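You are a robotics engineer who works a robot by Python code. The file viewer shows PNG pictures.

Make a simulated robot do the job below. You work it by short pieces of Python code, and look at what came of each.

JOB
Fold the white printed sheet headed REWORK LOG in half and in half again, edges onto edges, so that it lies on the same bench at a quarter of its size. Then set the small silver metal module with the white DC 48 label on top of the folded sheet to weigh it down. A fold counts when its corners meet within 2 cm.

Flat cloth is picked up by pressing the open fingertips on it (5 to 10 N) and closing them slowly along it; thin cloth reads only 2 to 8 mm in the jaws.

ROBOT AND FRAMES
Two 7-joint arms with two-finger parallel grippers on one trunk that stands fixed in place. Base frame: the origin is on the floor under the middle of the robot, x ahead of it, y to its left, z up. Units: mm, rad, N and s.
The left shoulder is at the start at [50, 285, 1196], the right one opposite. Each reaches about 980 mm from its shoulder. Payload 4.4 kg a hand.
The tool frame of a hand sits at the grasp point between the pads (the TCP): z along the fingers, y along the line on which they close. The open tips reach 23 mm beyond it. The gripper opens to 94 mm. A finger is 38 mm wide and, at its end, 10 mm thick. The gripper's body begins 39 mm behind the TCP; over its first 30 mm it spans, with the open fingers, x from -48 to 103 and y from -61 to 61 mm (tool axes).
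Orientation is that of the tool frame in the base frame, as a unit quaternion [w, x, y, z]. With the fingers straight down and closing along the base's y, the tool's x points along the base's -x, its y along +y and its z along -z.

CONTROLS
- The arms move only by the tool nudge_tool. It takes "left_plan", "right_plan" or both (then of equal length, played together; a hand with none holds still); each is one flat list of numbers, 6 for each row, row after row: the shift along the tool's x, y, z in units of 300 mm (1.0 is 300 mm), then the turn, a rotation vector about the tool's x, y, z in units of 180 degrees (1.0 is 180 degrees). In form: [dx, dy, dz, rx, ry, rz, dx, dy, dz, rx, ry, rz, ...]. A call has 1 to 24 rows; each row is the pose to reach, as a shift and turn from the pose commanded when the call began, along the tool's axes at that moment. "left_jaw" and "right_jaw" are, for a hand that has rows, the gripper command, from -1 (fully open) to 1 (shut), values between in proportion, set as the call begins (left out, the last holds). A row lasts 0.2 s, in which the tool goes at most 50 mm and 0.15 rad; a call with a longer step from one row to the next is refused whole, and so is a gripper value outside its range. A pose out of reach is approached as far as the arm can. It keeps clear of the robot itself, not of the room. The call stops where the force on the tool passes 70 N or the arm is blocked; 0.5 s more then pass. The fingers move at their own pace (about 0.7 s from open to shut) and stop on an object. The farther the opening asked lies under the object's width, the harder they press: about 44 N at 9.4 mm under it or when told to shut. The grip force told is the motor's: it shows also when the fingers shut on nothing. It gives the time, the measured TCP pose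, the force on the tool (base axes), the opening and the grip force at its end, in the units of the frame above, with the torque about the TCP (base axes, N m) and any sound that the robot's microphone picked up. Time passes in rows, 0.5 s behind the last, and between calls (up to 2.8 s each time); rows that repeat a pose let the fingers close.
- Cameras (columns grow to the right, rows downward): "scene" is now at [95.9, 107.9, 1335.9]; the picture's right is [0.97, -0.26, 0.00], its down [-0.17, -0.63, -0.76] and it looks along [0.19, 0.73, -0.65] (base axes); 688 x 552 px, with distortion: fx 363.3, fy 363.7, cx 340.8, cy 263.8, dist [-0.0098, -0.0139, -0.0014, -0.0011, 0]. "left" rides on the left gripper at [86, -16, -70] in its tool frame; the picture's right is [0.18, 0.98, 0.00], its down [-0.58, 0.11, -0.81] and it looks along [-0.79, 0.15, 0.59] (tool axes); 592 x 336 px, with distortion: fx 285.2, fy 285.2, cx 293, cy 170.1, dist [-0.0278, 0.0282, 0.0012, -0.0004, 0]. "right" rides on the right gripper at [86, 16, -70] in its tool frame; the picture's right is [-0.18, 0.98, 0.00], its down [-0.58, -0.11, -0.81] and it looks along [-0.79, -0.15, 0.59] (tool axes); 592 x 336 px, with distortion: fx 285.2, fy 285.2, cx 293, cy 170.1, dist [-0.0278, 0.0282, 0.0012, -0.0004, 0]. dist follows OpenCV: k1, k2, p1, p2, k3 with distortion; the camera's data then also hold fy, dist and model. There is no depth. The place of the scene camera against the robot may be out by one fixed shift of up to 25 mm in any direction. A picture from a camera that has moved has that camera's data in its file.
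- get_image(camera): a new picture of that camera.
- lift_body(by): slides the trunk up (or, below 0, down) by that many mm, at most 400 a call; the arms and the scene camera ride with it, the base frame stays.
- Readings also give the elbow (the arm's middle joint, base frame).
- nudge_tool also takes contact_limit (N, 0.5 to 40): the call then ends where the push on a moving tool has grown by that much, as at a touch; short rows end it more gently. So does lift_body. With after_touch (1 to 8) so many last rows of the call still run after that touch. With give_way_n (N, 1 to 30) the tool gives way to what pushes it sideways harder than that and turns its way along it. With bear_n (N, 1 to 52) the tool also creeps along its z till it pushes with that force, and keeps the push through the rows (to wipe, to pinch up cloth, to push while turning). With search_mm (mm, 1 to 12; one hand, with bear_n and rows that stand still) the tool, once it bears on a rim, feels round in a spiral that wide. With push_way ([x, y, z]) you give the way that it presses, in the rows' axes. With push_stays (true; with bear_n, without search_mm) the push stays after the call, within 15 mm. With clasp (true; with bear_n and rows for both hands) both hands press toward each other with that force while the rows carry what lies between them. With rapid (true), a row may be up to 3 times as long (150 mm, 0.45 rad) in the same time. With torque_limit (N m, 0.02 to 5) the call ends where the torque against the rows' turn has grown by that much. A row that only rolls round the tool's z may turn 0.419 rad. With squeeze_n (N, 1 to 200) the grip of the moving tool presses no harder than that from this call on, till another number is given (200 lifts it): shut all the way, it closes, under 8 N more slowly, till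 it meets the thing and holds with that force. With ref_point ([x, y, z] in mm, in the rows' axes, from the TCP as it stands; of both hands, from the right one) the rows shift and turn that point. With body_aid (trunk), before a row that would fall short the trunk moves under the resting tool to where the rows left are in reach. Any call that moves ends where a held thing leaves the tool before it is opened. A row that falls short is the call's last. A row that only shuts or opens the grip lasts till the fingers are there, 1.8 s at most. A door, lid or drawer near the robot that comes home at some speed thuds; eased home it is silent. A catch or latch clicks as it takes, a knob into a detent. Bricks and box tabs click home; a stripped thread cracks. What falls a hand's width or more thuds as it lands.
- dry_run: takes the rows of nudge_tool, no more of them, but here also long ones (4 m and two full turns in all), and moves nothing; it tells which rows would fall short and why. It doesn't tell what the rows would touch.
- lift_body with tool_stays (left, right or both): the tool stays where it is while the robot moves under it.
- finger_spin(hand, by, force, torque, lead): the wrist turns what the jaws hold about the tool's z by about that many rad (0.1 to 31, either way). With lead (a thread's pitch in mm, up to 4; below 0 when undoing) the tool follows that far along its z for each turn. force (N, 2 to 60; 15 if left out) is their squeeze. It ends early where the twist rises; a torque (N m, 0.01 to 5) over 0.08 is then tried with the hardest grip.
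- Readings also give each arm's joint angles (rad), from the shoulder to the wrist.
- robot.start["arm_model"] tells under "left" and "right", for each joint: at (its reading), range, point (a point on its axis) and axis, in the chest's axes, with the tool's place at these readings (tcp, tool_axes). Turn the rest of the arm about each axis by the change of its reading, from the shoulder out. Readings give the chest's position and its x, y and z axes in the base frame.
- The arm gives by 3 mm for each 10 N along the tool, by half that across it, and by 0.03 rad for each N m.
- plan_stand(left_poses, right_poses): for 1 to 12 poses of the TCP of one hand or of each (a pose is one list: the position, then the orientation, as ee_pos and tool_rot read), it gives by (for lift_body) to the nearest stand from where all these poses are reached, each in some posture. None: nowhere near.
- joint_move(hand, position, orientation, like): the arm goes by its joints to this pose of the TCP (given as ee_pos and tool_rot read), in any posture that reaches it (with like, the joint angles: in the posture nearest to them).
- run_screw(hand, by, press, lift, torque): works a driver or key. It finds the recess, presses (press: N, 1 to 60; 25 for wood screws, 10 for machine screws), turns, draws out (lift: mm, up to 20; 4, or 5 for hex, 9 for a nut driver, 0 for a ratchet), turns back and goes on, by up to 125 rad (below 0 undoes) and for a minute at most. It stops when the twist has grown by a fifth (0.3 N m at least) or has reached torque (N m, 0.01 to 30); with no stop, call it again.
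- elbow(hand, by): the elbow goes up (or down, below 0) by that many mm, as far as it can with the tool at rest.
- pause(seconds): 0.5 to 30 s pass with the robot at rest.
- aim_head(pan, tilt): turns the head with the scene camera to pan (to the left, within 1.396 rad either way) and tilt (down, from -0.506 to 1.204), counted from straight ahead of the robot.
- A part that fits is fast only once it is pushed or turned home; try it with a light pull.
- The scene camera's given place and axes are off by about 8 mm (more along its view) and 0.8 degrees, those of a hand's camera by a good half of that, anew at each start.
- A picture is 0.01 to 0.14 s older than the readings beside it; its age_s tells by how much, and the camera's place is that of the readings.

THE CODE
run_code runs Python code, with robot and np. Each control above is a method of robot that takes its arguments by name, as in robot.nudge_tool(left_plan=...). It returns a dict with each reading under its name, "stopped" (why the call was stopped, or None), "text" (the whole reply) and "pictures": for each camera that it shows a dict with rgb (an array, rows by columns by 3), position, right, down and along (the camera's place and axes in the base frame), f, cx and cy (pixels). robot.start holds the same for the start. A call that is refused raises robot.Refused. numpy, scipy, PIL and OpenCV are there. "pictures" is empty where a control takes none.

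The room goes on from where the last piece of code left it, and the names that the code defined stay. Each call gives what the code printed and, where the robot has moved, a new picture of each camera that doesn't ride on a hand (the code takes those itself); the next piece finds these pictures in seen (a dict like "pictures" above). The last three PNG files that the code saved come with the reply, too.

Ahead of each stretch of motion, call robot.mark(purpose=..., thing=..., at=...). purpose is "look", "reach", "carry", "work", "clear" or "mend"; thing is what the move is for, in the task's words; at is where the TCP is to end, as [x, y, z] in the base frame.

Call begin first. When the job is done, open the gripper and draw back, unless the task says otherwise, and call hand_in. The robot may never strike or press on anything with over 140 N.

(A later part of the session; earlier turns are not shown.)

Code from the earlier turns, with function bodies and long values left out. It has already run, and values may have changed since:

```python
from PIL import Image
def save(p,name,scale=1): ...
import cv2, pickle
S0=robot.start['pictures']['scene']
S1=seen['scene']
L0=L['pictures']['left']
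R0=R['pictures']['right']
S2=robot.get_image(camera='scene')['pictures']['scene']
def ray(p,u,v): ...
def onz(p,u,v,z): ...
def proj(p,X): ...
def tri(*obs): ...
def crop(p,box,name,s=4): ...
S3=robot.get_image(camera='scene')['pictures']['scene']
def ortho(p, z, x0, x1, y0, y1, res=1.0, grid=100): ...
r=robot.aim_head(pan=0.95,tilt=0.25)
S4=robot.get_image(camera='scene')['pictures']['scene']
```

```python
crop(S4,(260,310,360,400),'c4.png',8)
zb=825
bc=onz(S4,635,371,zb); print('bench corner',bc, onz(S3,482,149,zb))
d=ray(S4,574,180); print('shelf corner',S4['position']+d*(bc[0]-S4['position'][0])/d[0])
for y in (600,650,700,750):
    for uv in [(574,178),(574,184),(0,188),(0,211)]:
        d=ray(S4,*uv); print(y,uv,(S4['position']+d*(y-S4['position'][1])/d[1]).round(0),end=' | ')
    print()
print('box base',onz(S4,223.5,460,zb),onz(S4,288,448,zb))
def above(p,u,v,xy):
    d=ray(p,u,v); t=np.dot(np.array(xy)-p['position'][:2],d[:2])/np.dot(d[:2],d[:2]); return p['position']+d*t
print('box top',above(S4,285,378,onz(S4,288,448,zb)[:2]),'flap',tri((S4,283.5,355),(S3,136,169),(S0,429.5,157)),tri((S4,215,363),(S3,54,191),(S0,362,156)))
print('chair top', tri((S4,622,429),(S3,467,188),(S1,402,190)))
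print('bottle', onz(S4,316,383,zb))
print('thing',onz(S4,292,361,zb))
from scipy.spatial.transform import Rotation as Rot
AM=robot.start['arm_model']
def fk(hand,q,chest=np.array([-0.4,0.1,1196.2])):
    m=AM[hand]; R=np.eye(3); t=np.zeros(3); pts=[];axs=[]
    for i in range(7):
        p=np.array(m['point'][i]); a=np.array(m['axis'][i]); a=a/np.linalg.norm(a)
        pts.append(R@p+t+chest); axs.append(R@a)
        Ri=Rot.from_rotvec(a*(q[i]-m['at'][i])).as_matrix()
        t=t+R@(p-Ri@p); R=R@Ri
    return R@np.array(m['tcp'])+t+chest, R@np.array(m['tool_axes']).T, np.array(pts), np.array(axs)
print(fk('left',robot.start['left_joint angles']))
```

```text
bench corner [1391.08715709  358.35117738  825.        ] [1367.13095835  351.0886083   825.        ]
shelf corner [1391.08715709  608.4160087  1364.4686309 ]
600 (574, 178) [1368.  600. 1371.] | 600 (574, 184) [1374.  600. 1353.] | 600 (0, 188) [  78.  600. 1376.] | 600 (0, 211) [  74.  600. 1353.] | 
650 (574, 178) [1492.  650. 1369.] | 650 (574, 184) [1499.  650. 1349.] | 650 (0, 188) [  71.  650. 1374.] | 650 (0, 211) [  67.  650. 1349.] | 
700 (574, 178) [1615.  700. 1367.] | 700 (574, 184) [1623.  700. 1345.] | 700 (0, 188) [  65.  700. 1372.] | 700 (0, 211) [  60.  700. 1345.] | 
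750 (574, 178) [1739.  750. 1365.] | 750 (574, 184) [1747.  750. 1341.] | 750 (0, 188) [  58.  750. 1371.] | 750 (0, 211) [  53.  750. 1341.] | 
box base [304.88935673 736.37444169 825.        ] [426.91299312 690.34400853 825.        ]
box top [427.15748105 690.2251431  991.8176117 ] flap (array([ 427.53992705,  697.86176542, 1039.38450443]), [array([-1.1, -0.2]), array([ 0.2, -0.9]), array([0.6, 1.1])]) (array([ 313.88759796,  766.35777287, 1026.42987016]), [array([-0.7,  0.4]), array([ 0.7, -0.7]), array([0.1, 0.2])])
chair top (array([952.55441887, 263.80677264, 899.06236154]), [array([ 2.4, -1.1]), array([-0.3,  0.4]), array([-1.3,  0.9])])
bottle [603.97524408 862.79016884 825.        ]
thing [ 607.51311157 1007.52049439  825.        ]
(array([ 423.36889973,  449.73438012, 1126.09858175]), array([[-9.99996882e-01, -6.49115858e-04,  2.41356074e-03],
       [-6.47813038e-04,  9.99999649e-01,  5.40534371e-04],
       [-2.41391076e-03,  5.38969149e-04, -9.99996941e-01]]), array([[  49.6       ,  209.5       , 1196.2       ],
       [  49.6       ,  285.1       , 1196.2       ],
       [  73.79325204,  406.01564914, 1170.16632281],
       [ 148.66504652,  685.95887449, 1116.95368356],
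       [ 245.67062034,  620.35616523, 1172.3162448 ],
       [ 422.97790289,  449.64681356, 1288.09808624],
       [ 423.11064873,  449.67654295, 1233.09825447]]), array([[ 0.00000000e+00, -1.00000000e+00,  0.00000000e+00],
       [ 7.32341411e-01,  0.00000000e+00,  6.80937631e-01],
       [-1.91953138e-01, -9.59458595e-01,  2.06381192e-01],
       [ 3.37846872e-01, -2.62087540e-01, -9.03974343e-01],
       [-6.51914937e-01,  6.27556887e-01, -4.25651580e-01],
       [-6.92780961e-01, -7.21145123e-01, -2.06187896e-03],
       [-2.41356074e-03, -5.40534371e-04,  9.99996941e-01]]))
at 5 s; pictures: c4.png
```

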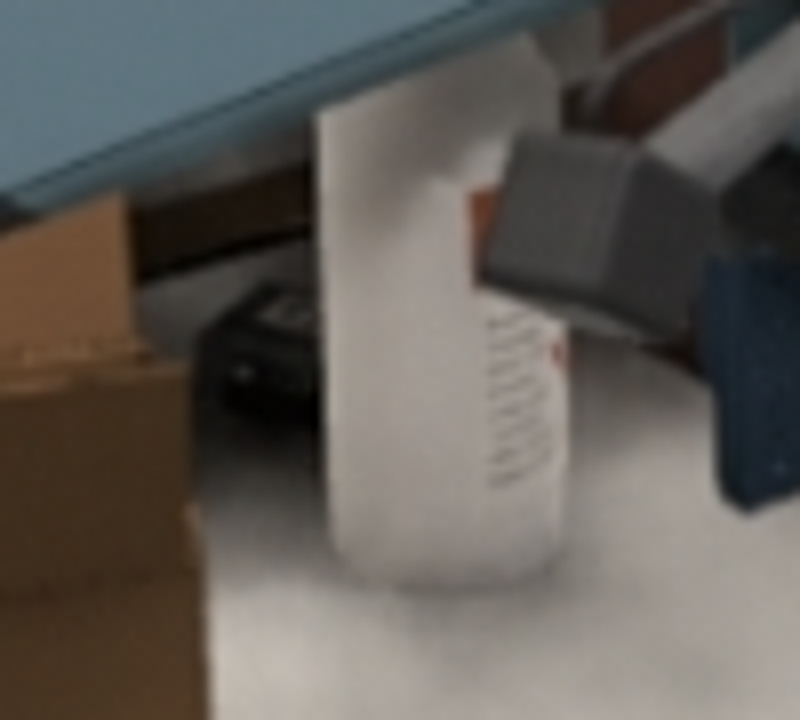

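```python
def pv(p,P):
    P=P-p['position']; a=P@p['along']; x=P@p['right']/a; y=P@p['down']/a
    k1,k2,p1,p2,_=p['dist']; r2=x*x+y*y; f=1+k1*r2+k2*r2*r2
    u=p['f']*(x*f+2*p1*x*y+p2*(r2+2*x*x))+p['cx']; v=p['fy']*(y*f+p1*(r2+2*y*y)+2*p2*x*y)+p['cy']
    ok=(a>0)&(r2<2.2)&(u>=0)&(v>=0)&(u<p['rgb'].shape[1]-1)&(v<p['rgb'].shape[0]-1)
    return u,v,ok
G=np.stack(np.meshgrid(np.arange(300,1100,8.),np.arange(50,350,6.),np.arange(760,1150,6.),indexing='ij'),-1).reshape(-1,3)
keep=np.ones(len(G),bool)
polyS1=np.array([(402,188),(412,197),(408,235),(394,290),(402,294),(382,402),(350,398),(335,410),(320,400),(325,330),(345,270),(375,215)],np.int32)
for p in (S1,S3,S4,L0,R0):
    g=p['rgb'].astype(float).mean(2); m=(g<85).astype('u1')
    if p is S1: m=cv2.fillPoly(np.zeros_like(m),[polyS1],1)
    if p is L0 or p is R0: m[205:]=1
    m=cv2.dilate(m,np.ones((7,7),'u1'))
    u,v,ok=pv(p,G); ins=np.ones(len(G),bool); ins[ok]=m[v[ok].astype(int),u[ok].astype(int)]>0
    if p is S1: ins[~ok]=False
    keep&=ins
H=G[keep]
for x in np.arange(300,1100,40):
    h=H[np.abs(H[:,0]-x)<5]
    if len(h):
        top=h[h[:,2]>h[:,2].max()-30]; mid=h[np.abs(h[:,2]-860)<10]
        print(x,'top z',h[:,2].max(),'y',top[:,1].min(),top[:,1].max(),'| at z860', (mid[:,1].min(),mid[:,1].max()) if len(mid) else None)
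CH=H
```

```text
300 top z 1144.0 y 92.0 128.0 | at z860 None
340 top z 1144.0 y 104.0 140.0 | at z860 None
380 top z 1144.0 y 110.0 152.0 | at z860 None
420 top z 1144.0 y 122.0 158.0 | at z860 (np.float64(122.0), np.float64(206.0))
460 top z 1144.0 y 152.0 164.0 | at z860 (np.float64(128.0), np.float64(224.0))
500 top z 1132.0 y 158.0 170.0 | at z860 (np.float64(134.0), np.float64(242.0))
540 top z 1120.0 y 164.0 176.0 | at z860 (np.float64(140.0), np.float64(254.0))
580 top z 1102.0 y 170.0 188.0 | at z860 (np.float64(146.0), np.float64(266.0))
620 top z 1078.0 y 176.0 200.0 | at z860 (np.float64(152.0), np.float64(272.0))
660 top z 1060.0 y 182.0 206.0 | at z860 (np.float64(176.0), np.float64(278.0))
700 top z 1036.0 y 188.0 218.0 | at z860 (np.float64(182.0), np.float64(278.0))
740 top z 1018.0 y 194.0 230.0 | at z860 (np.float64(194.0), np.float64(284.0))
780 top z 1000.0 y 200.0 236.0 | at z860 (np.float64(212.0), np.float64(290.0))
820 top z 976.0 y 206.0 254.0 | at z860 (np.float64(200.0), np.float64(290.0))
860 top z 958.0 y 218.0 260.0 | at z860 (np.float64(206.0), np.float64(284.0))
900 top z 934.0 y 224.0 272.0 | at z860 (np.float64(212.0), np.float64(272.0))
940 top z 916.0 y 230.0 278.0 | at z860 (np.float64(224.0), np.float64(260.0))
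980 top z 892.0 y 242.0 296.0 | at z860 (np.float64(236.0), np.float64(302.0))
1020 top z 868.0 y 248.0 308.0 | at z860 (np.float64(254.0), np.float64(302.0))
1060 top z 844.0 y 260.0 320.0 | at z860 None
at 5 s; pictures: none, as the robot has not moved
```

```python
def gam(p,box,name,s=4,g=0.45):
    a=(255*(p['rgb']/255.)**g).astype('u1'); im=Image.fromarray(a).crop(box); im.resize((im.width*s,im.height*s),Image.BICUBIC).save(name)
gam(S1,(290,170,430,430),'a.png',4); gam(R0,(400,0,592,200),'b.png',4); gam(L0,(0,0,240,210),'c.png',4)
```

```text
at 5 s; pictures: a.png, b.png, c.png
```

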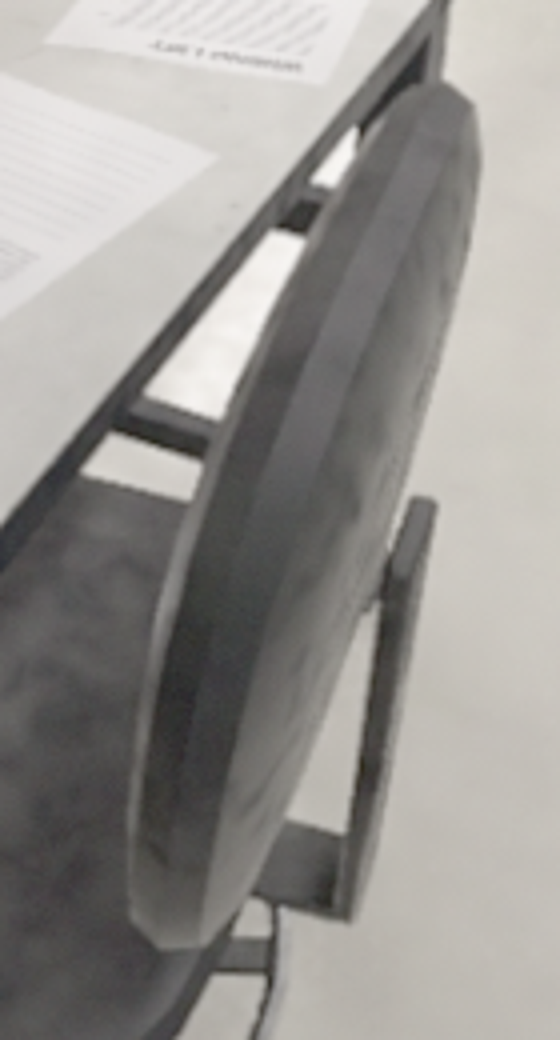

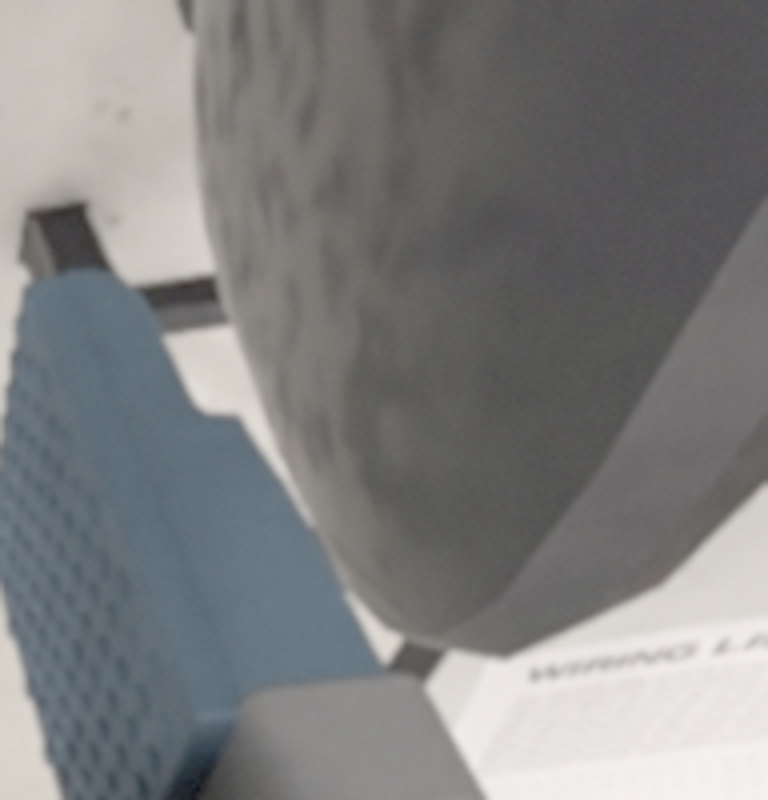

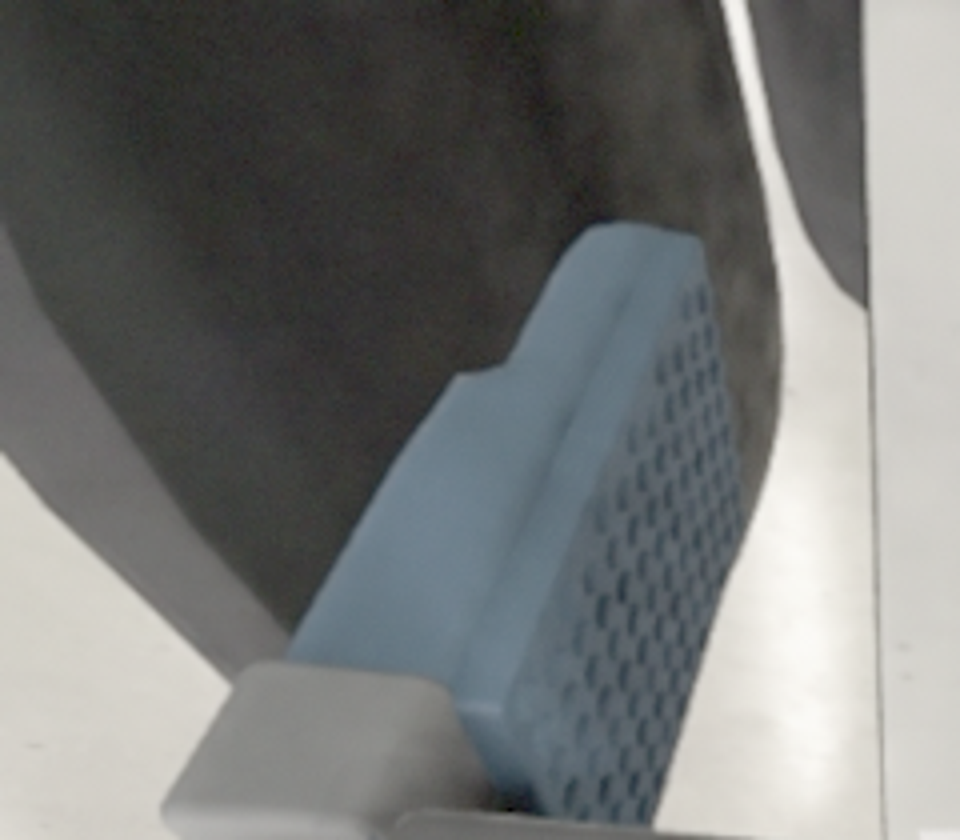

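```python
n=np.cross(ray(S1,353.7,295),ray(S1,385,222))
for p,uvs in ((L0,[(0,114),(11,125),(57,170)]),(R0,[(592,120),(566,145),(526,164)])):
    for uv in uvs:
        d=ray(p,*uv); t=np.dot(S1['position']-p['position'],n)/np.dot(d,n); print((p['position']+t*d).round(0))
for z in (850,900,950,1000): print(z,onz(S1,333,407,z).round(0),onz(S1,338,340,z).round(0),onz(S1,356,292,z).round(0))
from scipy.optimize import least_squares
def ik(hand,pos,Rm,q0,chest=np.array([-0.4,0.1,1196.2]),w=2.0,elbow=None):
    rg=np.array(AM[hand]['range']); q0=np.clip(np.array(q0,float),rg[:,0]+.021,rg[:,1]-.021)
    def f(q):
        p,R,pts,_=fk(hand,q,chest)
        r=np.r_[p-pos,300*Rot.from_matrix(R@Rm.T).as_rotvec(),w*(q-q0)]
        if elbow is not None: r=np.r_[r,0.02*(pts[3]-elbow)]
        return r
    s=least_squares(f,q0,bounds=(rg[:,0]+.02,rg[:,1]-.02))
    return s.x,np.linalg.norm(s.fun[:6])
def frame(z,x):
    z=np.array(z,float);z/=np.linalg.norm(z);x=np.array(x,float);x-=z*(x@z);x/=np.linalg.norm(x);return np.c_[x,np.cross(z,x),z]
qL=np.array(robot.start['left_joint angles']); qR=np.array(robot.start['right_joint angles'])
np.set_printoptions(precision=2,suppress=True,linewidth=160)
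for xs in (-1,1):
  q=qL
  for (y,z,t) in [(450,850,0),(345,835,45),(345,835,60),(400,920,20),(450,920,0),(530,845,-20),(530,845,-40)]:
    t=np.radians(t); Rm=frame([0,np.sin(t),-np.cos(t)],[xs,0,0])
    q,e=ik('left',np.array([420,y,z]),Rm,q); _,_,pts,_=fk('left',q)
    print(xs,y,z,np.degrees(t).round(),q,round(e,1),pts[3].round(),pts[5].round())
```

```text
[572. 195. 992.]
[586. 196. 992.]
[659. 206. 993.]
[ 651.  190. 1046.]
[ 683.  196. 1040.]
[ 753.  214. 1007.]
850 [401. 173. 850.] [510. 219. 850.] [628. 238. 850.]
900 [377. 160. 900.] [475. 202. 900.] [580. 219. 900.]
950 [353. 148. 950.] [440. 184. 950.] [533. 199. 950.]
1000 [ 329.  135. 1000.] [ 405.  167. 1000.] [ 486.  180. 1000.]
-1 450 850 0.0 [ 0.29  1.29 -0.64  2.09  1.16 -1.43  0.68] 0.0 [ 102.  685. 1076.] [ 420.  450. 1012.]
-1 345 835 45.0 [ 1.24  0.86 -1.87  2.08  0.91 -1.99  1.34] 0.1 [ 321.  590. 1096.] [420. 230. 950.]
-1 345 835 60.0 [ 1.5   0.64 -2.28  2.02  1.11 -1.99  1.55] 0.0 [ 395.  522. 1159.] [420. 205. 916.]
-1 400 920 20.0 [ 1.7   1.18 -2.09  2.24  1.2  -1.54  1.11] 0.0 [ 226.  667. 1210.] [ 420.  345. 1072.]
-1 450 920 0.0 [ 1.72  1.43 -2.05  2.16  1.4  -1.28  0.76] 0.0 [ 128.  698. 1199.] [ 420.  450. 1082.]
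-1 530 845 -20.0 [ 1.61  1.52 -2.12  1.88  1.79 -0.98  0.2 ] 0.0 [  88.  704. 1187.] [420. 585. 997.]
-1 530 845 -40.0 [ 1.54  1.52 -2.12  1.75  2.29 -0.99 -0.21] 0.0 [  90.  703. 1185.] [420. 634. 969.]
1 450 850 0.0 [-0.04  0.28  0.29  2.09  0.32 -1.99  2.98] 48.3 [ 51. 406. 794.] [401. 456. 982.]
1 345 835 45.0 [-0.02 -0.03 -0.13  2.08 -0.91 -1.99  2.84] 0.0 [ 61. 270. 776.] [420. 230. 950.]
1 345 835 60.0 [-0.03  0.04 -0.24  2.02 -1.12 -1.98  2.89] 0.0 [ 57. 298. 776.] [420. 205. 916.]
1 400 920 20.0 [ 0.29 -0.38  0.42  2.23 -0.89 -1.99  2.24] 7.1 [179. 136. 825.] [ 420.  345. 1068.]
1 450 920 0.0 [ 0.61 -0.38  0.89  2.1  -0.83 -1.99  1.94] 49.9 [287. 143. 880.] [ 431.  469. 1063.]
1 530 845 -20.0 [ 1.01 -0.29  1.5   1.88 -1.03 -1.99  1.59] 0.0 [397. 186. 981.] [420. 585. 997.]
1 530 845 -40.0 [ 1.31 -0.12  1.88  1.75 -1.34 -1.99  1.43] 0.0 [ 453.  252. 1084.] [420. 634. 969.]
at 5 s; pictures: none, as the robot has not moved
```

```python
from scipy.spatial.transform import Slerp
state={'r':r}
def pose(hand='left',r=None):
    r=r or state['r']; q=r[hand+'_tool_rot']
    return np.array(r[hand+'_ee_pos'],float), Rot.from_quat([q[1],q[2],q[3],q[0]]).as_matrix()
def quat(R):
    q=Rot.from_matrix(R).as_quat(); return [q[3],q[0],q[1],q[2]]
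def Rh(heading,tilt_y=0.,tilt_x=0.):
    # fingers down, camera looking along heading (deg); then turn about tool x (tilt_x) and y (tilt_y)
    h=np.radians(heading); R=frame([0,0,-1],[-np.cos(h),-np.sin(h),0])
    return R@Rot.from_rotvec([np.radians(tilt_x),0,0]).as_matrix()@Rot.from_rotvec([0,np.radians(tilt_y),0]).as_matrix()
def rows_of(poses,base):
    p0,R0=base; out=[]
    for p,R in poses: out+=list(R0.T@(np.array(p)-p0)/300)+list(Rot.from_matrix(R0.T@R).as_rotvec()/np.pi)
    return [float(x) for x in out]
def path(wps,base,vmax=40.,wmax=0.13,ease=True,smooth=0):
    # waypoints -> poses, even pace with soft start and stop, corners rounded
    P=[base[0]]+[np.array(w[0],float) for w in wps]; Rs=Rot.from_matrix([base[1]]+[w[1] for w in wps])
    c=[max(np.linalg.norm(P[i+1]-P[i])/vmax,(Rs[i].inv()*Rs[i+1]).magnitude()/wmax,1e-6) for i in range(len(wps))]
    T=np.r_[0,np.cumsum(c)]; n=int(np.ceil(T[-1]+(1.2 if ease else 0)-1e-6)); n=max(n,1)
    w=np.ones(n)
    if ease and n>=4: w[0]=w[-1]=0.5; w[-2]=0.8
    s=np.cumsum(w)/w.sum()*T[-1]; s[-1]=T[-1]; s=np.minimum(s,T[-1]); sl=Slerp(T,Rs); P=np.array(P)
    pos=np.c_[[np.interp(s,T,P[:,k]) for k in range(3)]].T
    for _ in range(smooth):
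        e=np.r_[[P[0]],pos]; pos[:-1]=0.25*e[:-2]+0.5*e[1:-1]+0.25*e[2:]
    return [(pos[i],sl(s[i]).as_matrix()) for i in range(n)]
def jaw(mm): return float(np.clip(1-2*mm/94.,-1,1))
def show(r,hand='left'):
    print('t',r['time_s'],'stopped',r['stopped'],'pos',r[hand+'_ee_pos'],'F',r[hand+'_force'],'T',r[hand+'_torque'],'open',r[hand+'_opening'],'grip',r[hand+'_finger_force'],'elbow',r[hand+'_elbow'],'q',r[hand+'_joint angles'],'chest z',r['chest position'][2])
    for l in r['text'].split('\n'):
        if not l.startswith(('time_s','left_','right_','trunk','chest','head')): print('  >',l)
def play(poses,base=None,hand='left',**kw):
    base=base or pose(hand)
    r=robot.nudge_tool(**{hand+'_plan':rows_of(poses,base)},**kw); state['r']=r; show(r,hand); return r
def go(wps,hand='left',vmax=40.,wmax=0.13,smooth=0,**kw):
    base=pose(hand); ps=path(wps,base,vmax,wmax,smooth=smooth)
    while ps:
        r=play(ps[:24],base,hand,**kw); 
        if r['stopped']: break
        base=ps[:24][-1]; ps=ps[24:]
    return r
def dry(wps,hand='left',**kw):
    base=pose(hand); d=robot.dry_run(**{hand+'_plan':rows_of(wps,base)},**kw); print(d['text']); return d
def pic(cam='left'):
    p=robot.get_image(camera=cam)['pictures'][cam]
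    if cam!='scene': p['tool']=pose(cam); p['open']=state['r'][cam+'_opening']
    return p
tgt=(np.array([470,470,1100.]),Rh(103.7))
dry([tgt,(np.array([483,528,850.]),Rh(103.7))])
robot.mark(purpose='look',thing='REWORK LOG sheet',at=[423,449,1125])
state['r']=robot.aim_head(pan=0.7,tilt=0.62)
S5=pic('scene')
robot.mark(purpose='reach',thing='REWORK LOG sheet',at=[470,470,1100])
go([tgt],left_jaw=jaw(70))
L1=pic(); save(L1,'l1.png',2)
```

```text
every row is in reach
t 10.1 stopped None pos [470.7, 469.2, 1099.3] F [-0.2, 0.5, -0.6] T [-0.04, -0.02, -0.04] open 69.9 grip 0.0 elbow [160.3, 685.5, 1130.6] q [0.934, 1.3, -0.656, 2.037, 1.559, -1.906, 2.471] chest z 1191.3
  > left joints allow a turn about the tool's z of: [5.411, -0.524]
at 10 s; pictures: scene, l1.png
```

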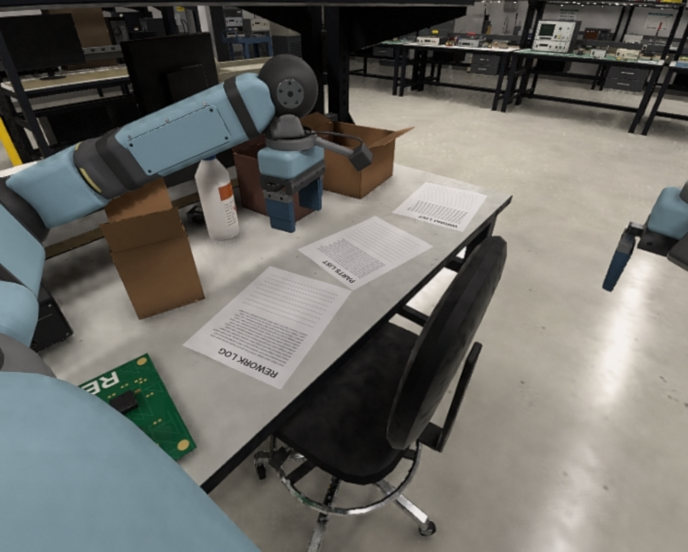

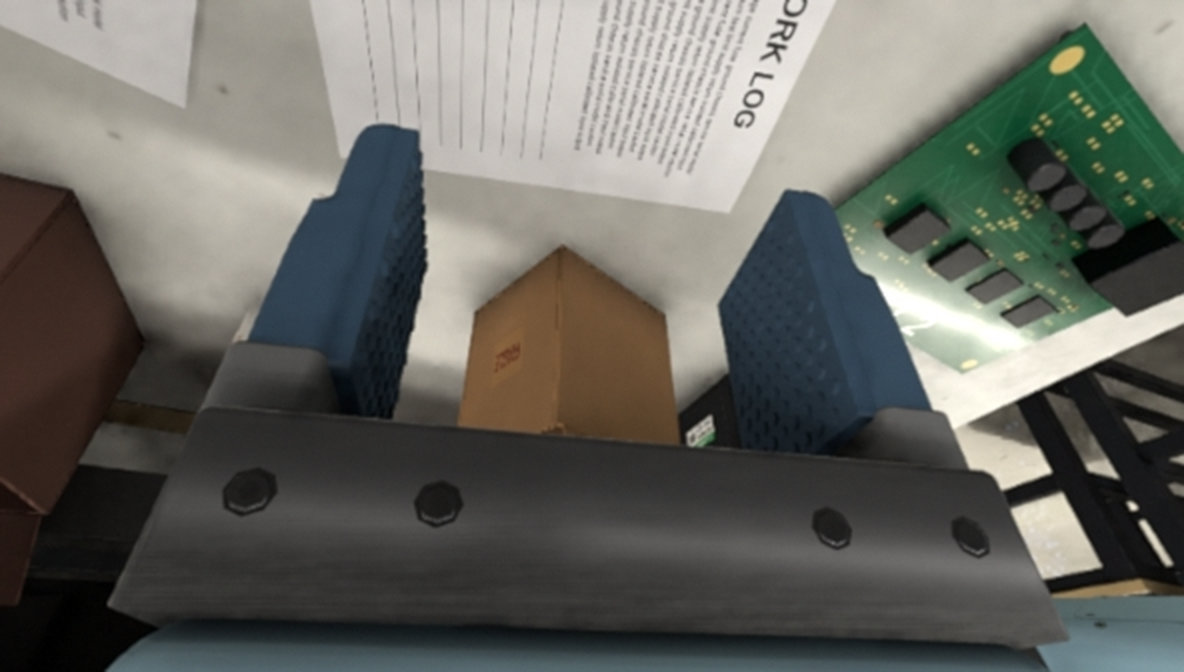

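```python
S6=pic('scene')
gam(L1,(320,170,400,240),'a.png',10,0.7); gam(S6,(165,180,235,245),'b.png',12,0.5); gam(S6,(0,260,110,370),'c.png',8,0.5)
print(proj(L1,[[607,1007,825],[640,1030,850],[604,890,825]]))
print('black box', onz(L1,363,188,825), onz(S6,73,334,825), onz(S6,38,353,825))
print('bench end', onz(L1,590,163,825), onz(L1,478,212,825))
```

```text
[[134.96 183.8 ]
 [114.46 195.34]
 [137.02 153.06]]
black box [141.22 814.95 825.  ] [197.44 788.44 825.  ] [136.09 786.12 825.  ]
bench end [-211.29  553.82  825.  ] [-197.49  786.8   825.  ]
at 10 s; pictures: a.png, b.png, c.png
```

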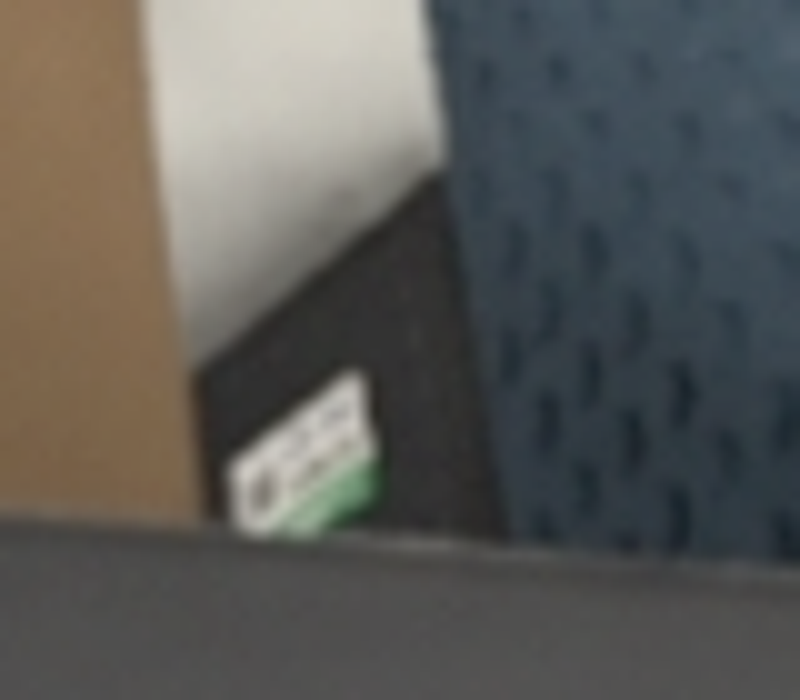

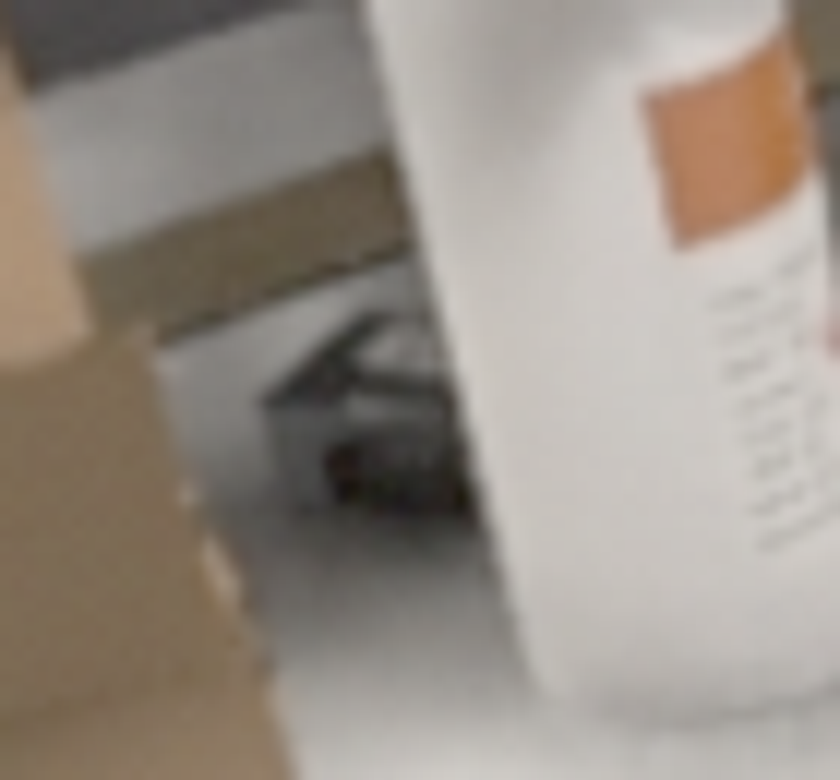

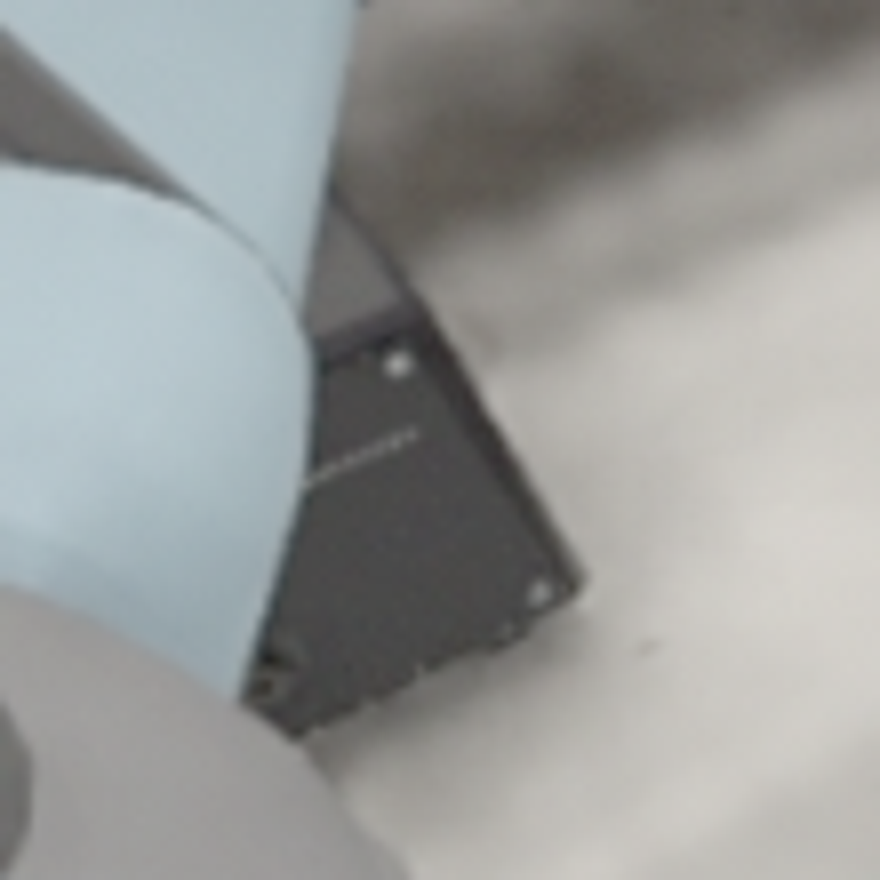

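```python
from scipy.ndimage import map_coordinates, gaussian_filter
def edge_pts(p,a,b,n=25,w=4,t0=0.06,t1=0.94,chan=None):
    # sub-pixel edge along segment a-b
    im=p['rgb'].astype(float); g=im.mean(2)+1.5*(im[...,2]-im[...,1]) if chan is None else chan(im)
    g=gaussian_filter(g,0.6); a=np.array(a,float);b=np.array(b,float); d=(b-a)/np.linalg.norm(b-a); nn=np.array([-d[1],d[0]])
    s=np.arange(-w,w+.01,0.1); out=[]
    for t in np.linspace(t0,t1,n):
        c=a+t*(b-a); prof=0
        for o in (-1,0,1):
            q=c+o*d+s[:,None]*nn; prof=prof+map_coordinates(g,[q[:,1],q[:,0]],order=3,mode='nearest')
        gr=np.abs(np.gradient(prof)); k=gr.argmax(); out.append(c+s[k]*nn)
    return np.array(out)
def line3(p,pts,z):
    P=np.array([onz(p,u,v,z)[:2] for u,v in pts]); k=np.ones(len(P),bool)
    for _ in range(3):
        c=P[k].mean(0); d=np.linalg.svd(P[k]-c)[2][0]; e=np.abs((P-c)@[-d[1],d[0]]); k=e<max(2.5*np.median(e),0.2)
    return c,d
def isect(l1,l2):
    t=np.linalg.solve(np.c_[l1[1],-l2[1]],l2[0]-l1[0]); return l1[0]+t[0]*l1[1]
eL1=[edge_pts(L1,(417,0),(365,106)),edge_pts(L1,(365,106),(214,86)),edge_pts(L1,(169,76),(155,0))]
eL0=[edge_pts(L0,(459,0),(428.5,80.5)),edge_pts(L0,(428.5,80.5),(283,87.5)),edge_pts(L0,(283,87.5),(275,0))]
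def quad(p,cs,z):
    ls=[line3(p,edge_pts(p,cs[i],cs[(i+1)%4],w=3),z) for i in range(4)]
    return np.array([isect(ls[i-1],ls[i]) for i in range(4)])
for z in (805,815,825,835):
    l=[line3(L1,e,z) for e in eL1]; A=isect(l[0],l[1]);D=isect(l[1],l[2])
    m=[line3(L0,e,z) for e in eL0]; D0=isect(m[0],m[1]);C0=isect(m[1],m[2])
    q=quad(S3,[(157,312),(258.5,348),(325,248.5),(242,228.5)],z)
    print(z,'L1 A',A,'D',D,np.linalg.norm(A-D).round(1),'ang',np.degrees(np.arctan2(*(D-A)[::-1])).round(1),'| L0 D',D0,'C',C0,np.linalg.norm(C0-D0).round(1),'| S',q.ravel().round(0))
```

```text
805 L1 A [265.75 630.31] D [566.65 706.07] 310.3 ang 14.1 | L0 D [576.99 701.5 ] C [635.96 471.44] 237.5 | S [327. 622. 381. 400. 669. 472. 611. 692.]
815 L1 A [272.34 623.74] D [564.99 697.43] 301.8 ang 14.1 | L0 D [570.85 694.62] C [628.3  470.47] 231.4 | S [324. 611. 377. 394. 659. 464. 602. 680.]
825 L1 A [278.94 617.17] D [563.34 688.79] 293.3 ang 14.1 | L0 D [564.71 687.73] C [620.65 469.47] 225.3 | S [321. 601. 373. 387. 650. 456. 593. 668.]
835 L1 A [285.53 610.61] D [561.7  680.14] 284.8 ang 14.1 | L0 D [558.58 680.84] C [613.   468.48] 219.2 | S [318. 590. 368. 381. 640. 449. 585. 657.]
at 10 s; pictures: none, as the robot has not moved
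```

```python
robot.mark(purpose='reach',thing='REWORK LOG sheet',at=[449,537,915])
go([(np.array([449,537,915.]),Rh(104.1))],left_jaw=jaw(60))
L2=pic(); save(L2,'l2.png',2)
```

```text
t 12.0 stopped None pos [447.6, 537.7, 915.1] F [0.5, -0.8, -0.2] T [-0.03, 0.0, 0.04] open 60.3 grip 0.1 elbow [88.0, 701.5, 1152.7] q [0.567, 1.475, -0.806, 1.974, 1.403, -1.389, 2.299] chest z 1191.3
  > left joints allow a turn about the tool's z of: [5.236, -0.698]
at 12 s; pictures: scene, l2.png
```

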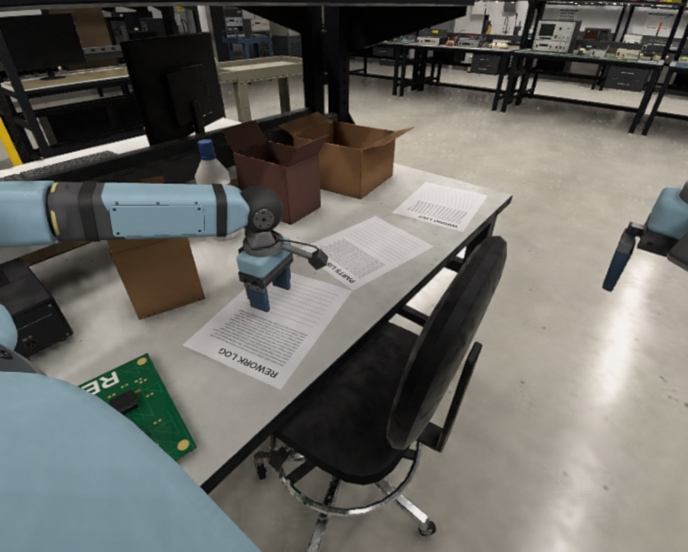

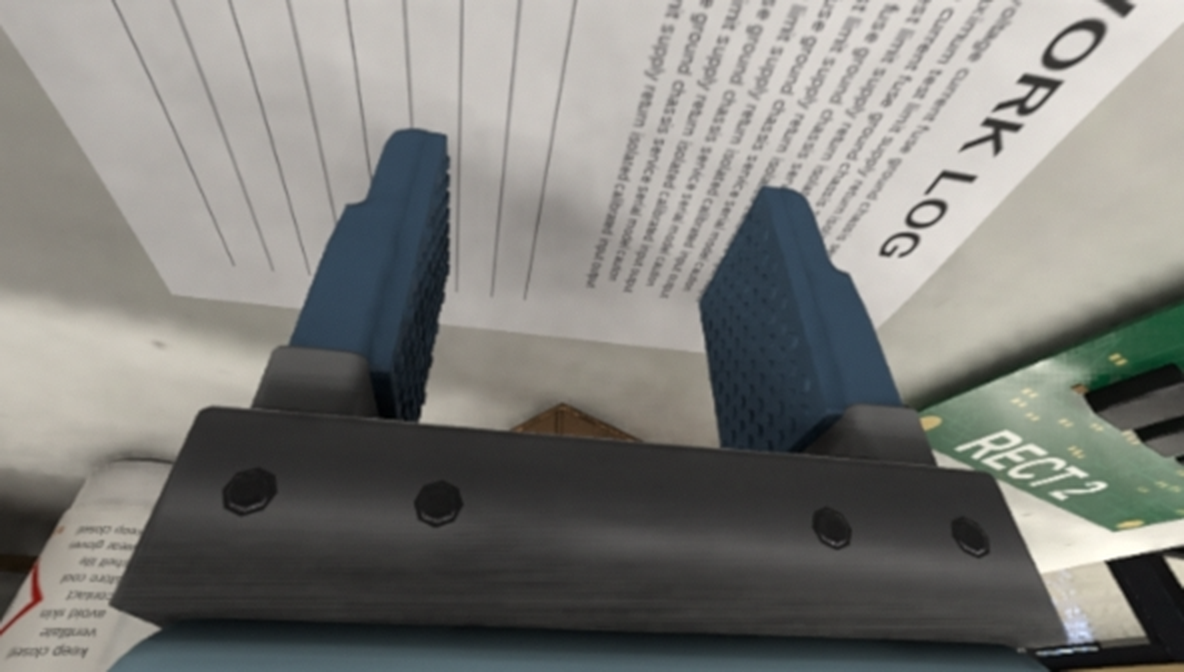

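```python
L0['tool']=pose('left',robot.start)
eL2=[edge_pts(L2,(591,5),(440,164)),np.r_[edge_pts(L2,(350,176),(220,162)),edge_pts(L2,(154,155),(86,147),n=12)],edge_pts(L2,(86,147),(0,0))]
def corr(p,c):
    q=dict(p); Rt=p['tool'][1]; dR=Rot.from_rotvec(Rt@c[3:6]).as_matrix()
    q['position']=p['position']+Rt@c[:3]
    for k in ('right','down','along'): q[k]=dR@p[k]
    return q
def corners(cx,cy,th,Lx,W):
    u=np.array([np.cos(th),np.sin(th)]);v=np.array([-u[1],u[0]]);c=np.array([cx,cy])
    return dict(A=c-u*Lx/2+v*W/2,B=c-u*Lx/2-v*W/2,C=c+u*Lx/2-v*W/2,D=c+u*Lx/2+v*W/2)
obs=[(L0,eL0,['AD','DC','CB']),(L1,eL1,['BA','AD','DC']),(L2,eL2,['BA','AD','DC'])]
def und(p,pts):
    K=np.array([[p['f'],0,p['cx']],[0,p['fy'],p['cy']],[0,0,1.]]); return np.c_[cv2.undistortPoints(np.array(pts,float)[None],K,np.array(p['dist']))[0].reshape(-1,2) if False else cv2.undistortPoints(np.array(pts,float).reshape(-1,1,2),K,np.array(p['dist'])).reshape(-1,2),np.ones(len(pts))]
def lineres(q,pts,X1,X2):
    n=np.cross(X1-q['position'],X2-q['position']); M=np.array([q['right'],q['down'],q['along']]); n=M@n
    return q['f']*(und(q,pts)@n)/np.hypot(n[0],n[1])
def res(x,fix=None):
    c=x[:6]; K=corners(*x[6:11]); z=x[11]; out=[c[:3]/3,c[3:]/0.006]
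    for p,es,names in obs:
        q=corr(p,c)
        for e,nm in zip(es,names): out.append(lineres(q,e,np.r_[K[nm[0]],z],np.r_[K[nm[1]],z])/2.0)
    if fix: out.append((x[9:11]-[279.4,215.9])/0.3)
    return np.concatenate(out)
for fix in (0,1):
    s=least_squares(res,np.r_[np.zeros(6),449,537,.246,279,216,840],loss='soft_l1',args=(fix,),x_scale=[1,1,1,.002,.002,.002,1,1,.003,1,1,1])
    print(s.x[:3],np.degrees(s.x[3:6]),s.x[6:8],np.degrees(s.x[8]),s.x[9:],s.cost)
cal=s.x[:6].copy()
# finger check
def toolpts(p,T): return p['tool'][0]+np.array(T)@p['tool'][1].T
im=cv2.resize(L2['rgb'],None,fx=3,fy=3,interpolation=cv2.INTER_CUBIC)
for c,col in ((np.zeros(6),(255,0,0)),(cal,(0,255,0))):
  for sgn in (-1,1):
    T=[[sx*19,sgn*(30.15+dy),zz] for sx in (-1,1) for dy in (0,10) for zz in (23,)]+[[sx*19,sgn*30.15,-23] for sx in (-1,1)]
    for u,v in proj(corr(L2,c),toolpts(L2,T)): cv2.circle(im,(int(u*3+1),int(v*3+1)),3,col,-1)
Image.fromarray(im).save('a.png')
```

```text
[-3.23 -0.93 -0.05] [-0.21 -0.11 -0.24] [449.53 539.39] 14.269324470826302 [277.71 214.91 843.11] 6.80914571354031
[-2.09 -1.01 -0.04] [-0.23 -0.25 -0.17] [449.49 539.65] 14.200827209623537 [279.35 215.86 842.44] 7.521563679451839
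at 12 s; pictures: a.png
```

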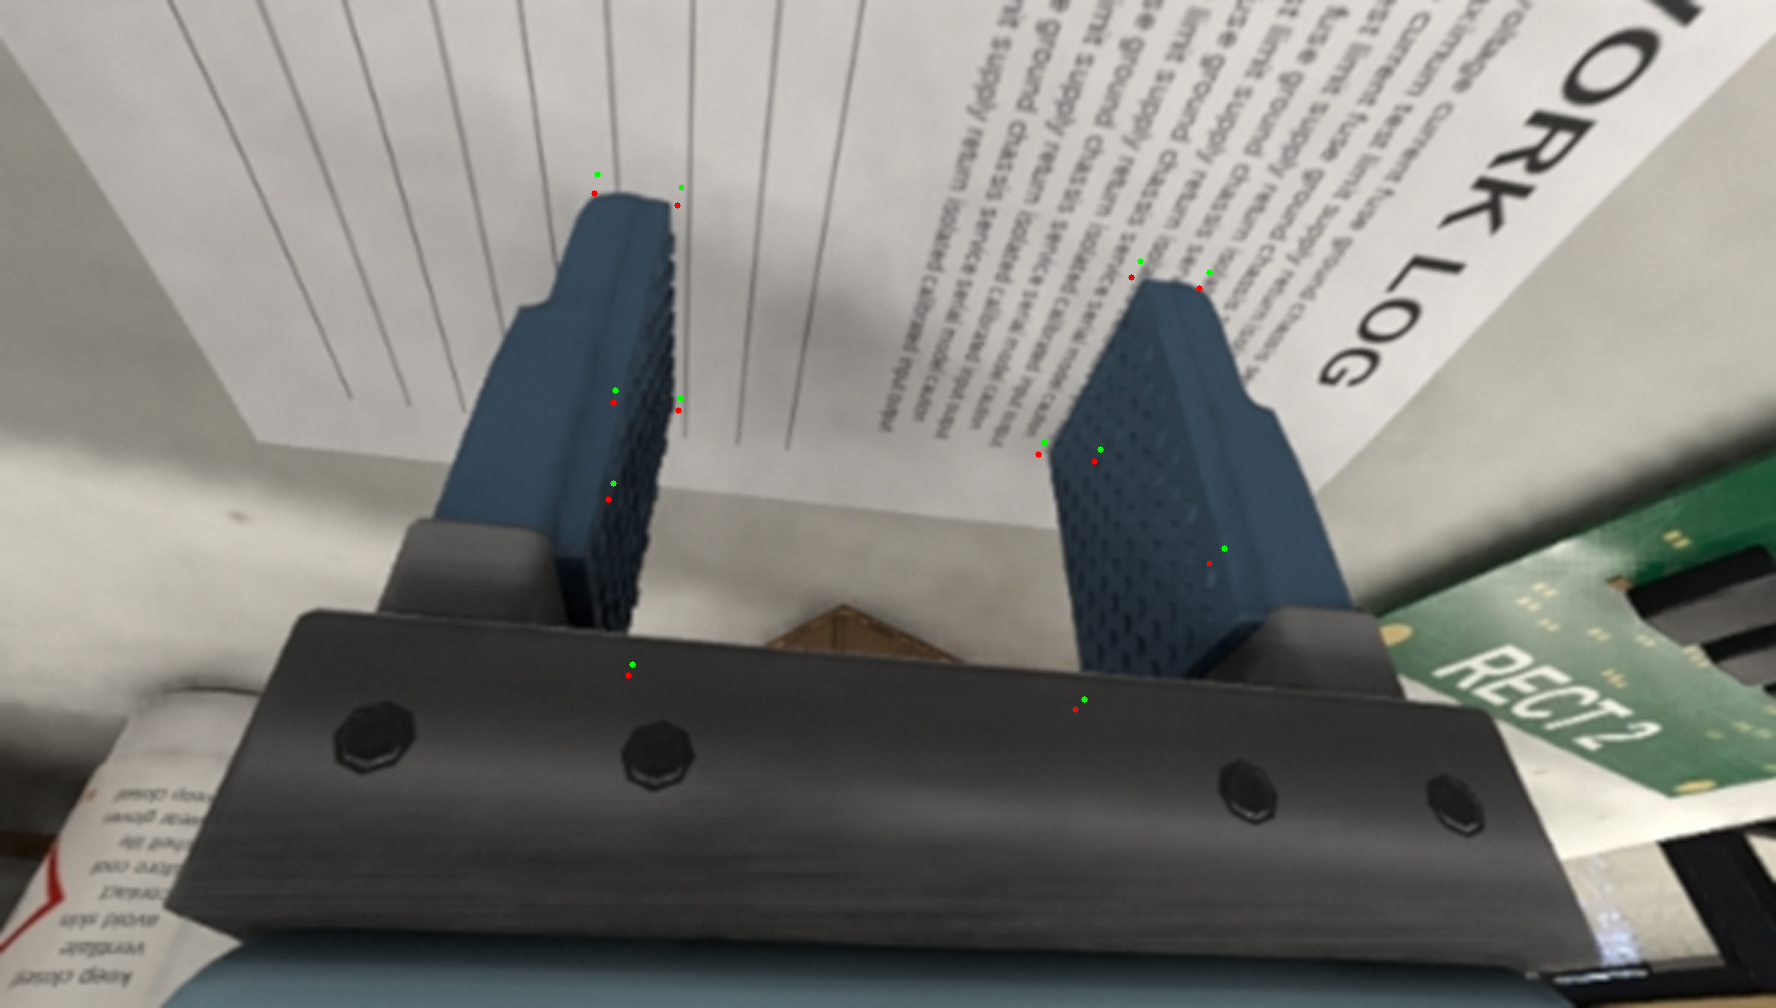

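```python
C0=np.array([449.5,539.3]); TH=14.2
robot.mark(purpose='reach',thing='REWORK LOG sheet',at=[449.5,539.3,864])
go([(np.r_[C0,873.],Rh(90+TH))],left_jaw=jaw(76))
b=pose(); 
r=play([(np.r_[C0,z],Rh(90+TH)) for z in np.arange(871,855,-1.5)],contact_limit=4)
L3=pic(); save(L3,'l3.png',2)
```

```text
t 12.9 stopped None pos [450.5, 540.0, 873.9] F [0.0, 0.0, -0.3] T [-0.06, 0.02, 0.02] open 75.9 grip 0.1 elbow [96.6, 699.8, 1138.6] q [0.524, 1.435, -0.838, 1.93, 1.342, -1.326, 2.286] chest z 1191.3
  > left joints allow a turn about the tool's z of: [5.236, -0.698]
t 14.9 stopped stopped in row 8 (left hand): the force on the tool changed by as much as was asked; the commanded pose now lies on the row's line, as far along as the tool got pos [449.2, 538.9, 864.0] F [-0.8, -0.6, 0.6] T [0.01, 0.0, 0.02] open 75.9 grip 0.0 elbow [98.5, 700.9, 1135.1] q [0.51, 1.429, -0.843, 1.927, 1.333, -1.302, 2.295] chest z 1191.3
  > left joints allow a turn about the tool's z of: [5.236, -0.698]
  > stopped in row 8 (left hand): the force on the tool changed by as much as was asked; the commanded pose now lies on the row's line, as far along as the tool got
at 15 s; pictures: scene, l3.png
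```

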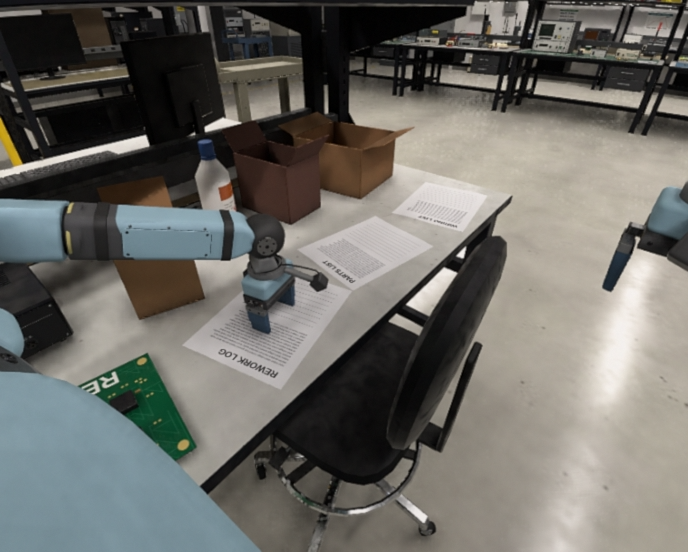

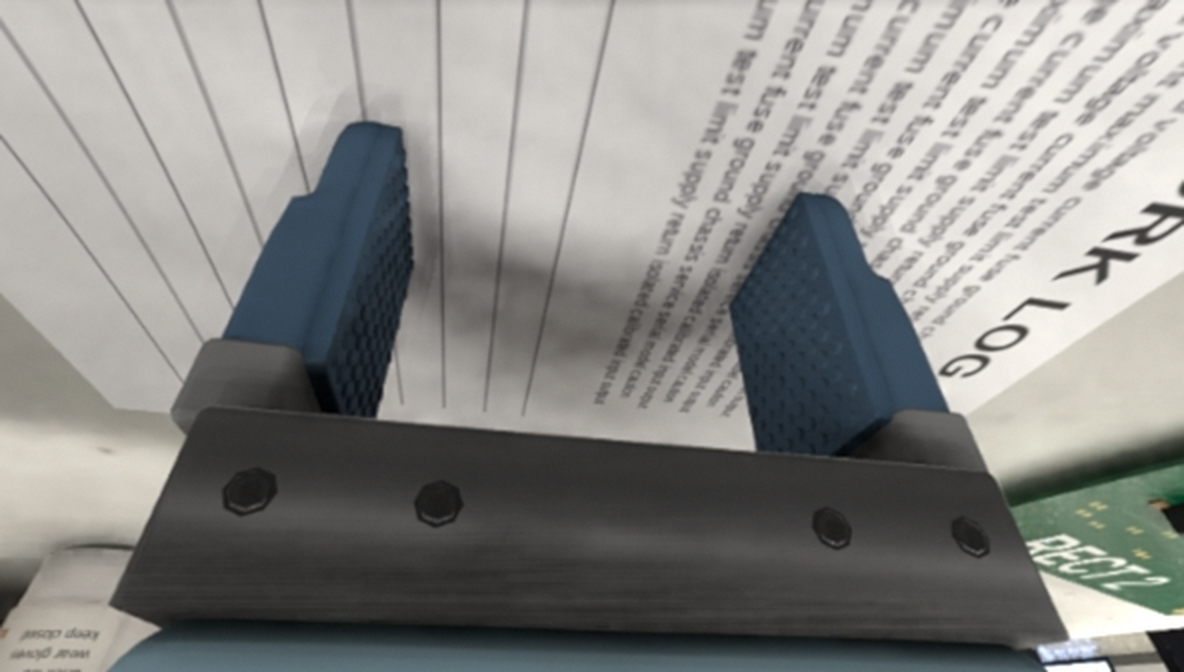

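```python
robot.mark(purpose='work',thing='REWORK LOG sheet: first fold',at=[449.5,539.3,863])
def still(n,**kw):
    r=robot.nudge_tool(left_plan=[0.]*6*n,**kw); state['r']=r; show(r); return r
still(3,bear_n=7)
still(6,bear_n=7,squeeze_n=7,left_jaw=jaw(46))
L4=pic(); save(L4,'l4.png',2); S7=pic('scene'); crop(S7,(160,220,380,400),'a.png',5)
```

```text
t 15.8 stopped None pos [449.2, 538.9, 863.7] F [0.9, -0.1, 7.2] T [0.05, 0.29, -0.02] open 75.8 grip 0.0 elbow [100.2, 699.0, 1135.3] q [0.51, 1.426, -0.843, 1.923, 1.333, -1.309, 2.293] chest z 1191.4
  > left joints allow a turn about the tool's z of: [5.236, -0.698]
t 19.4 stopped None pos [449.0, 539.0, 863.7] F [-0.9, 0.6, 6.5] T [0.07, 0.15, 0.04] open 46.3 grip 0.2 elbow [100.2, 699.0, 1135.3] q [0.51, 1.428, -0.841, 1.923, 1.333, -1.309, 2.297] chest z 1191.3
  > left joints allow a turn about the tool's z of: [5.236, -0.698]
at 19 s; pictures: scene, l4.png, a.png
```

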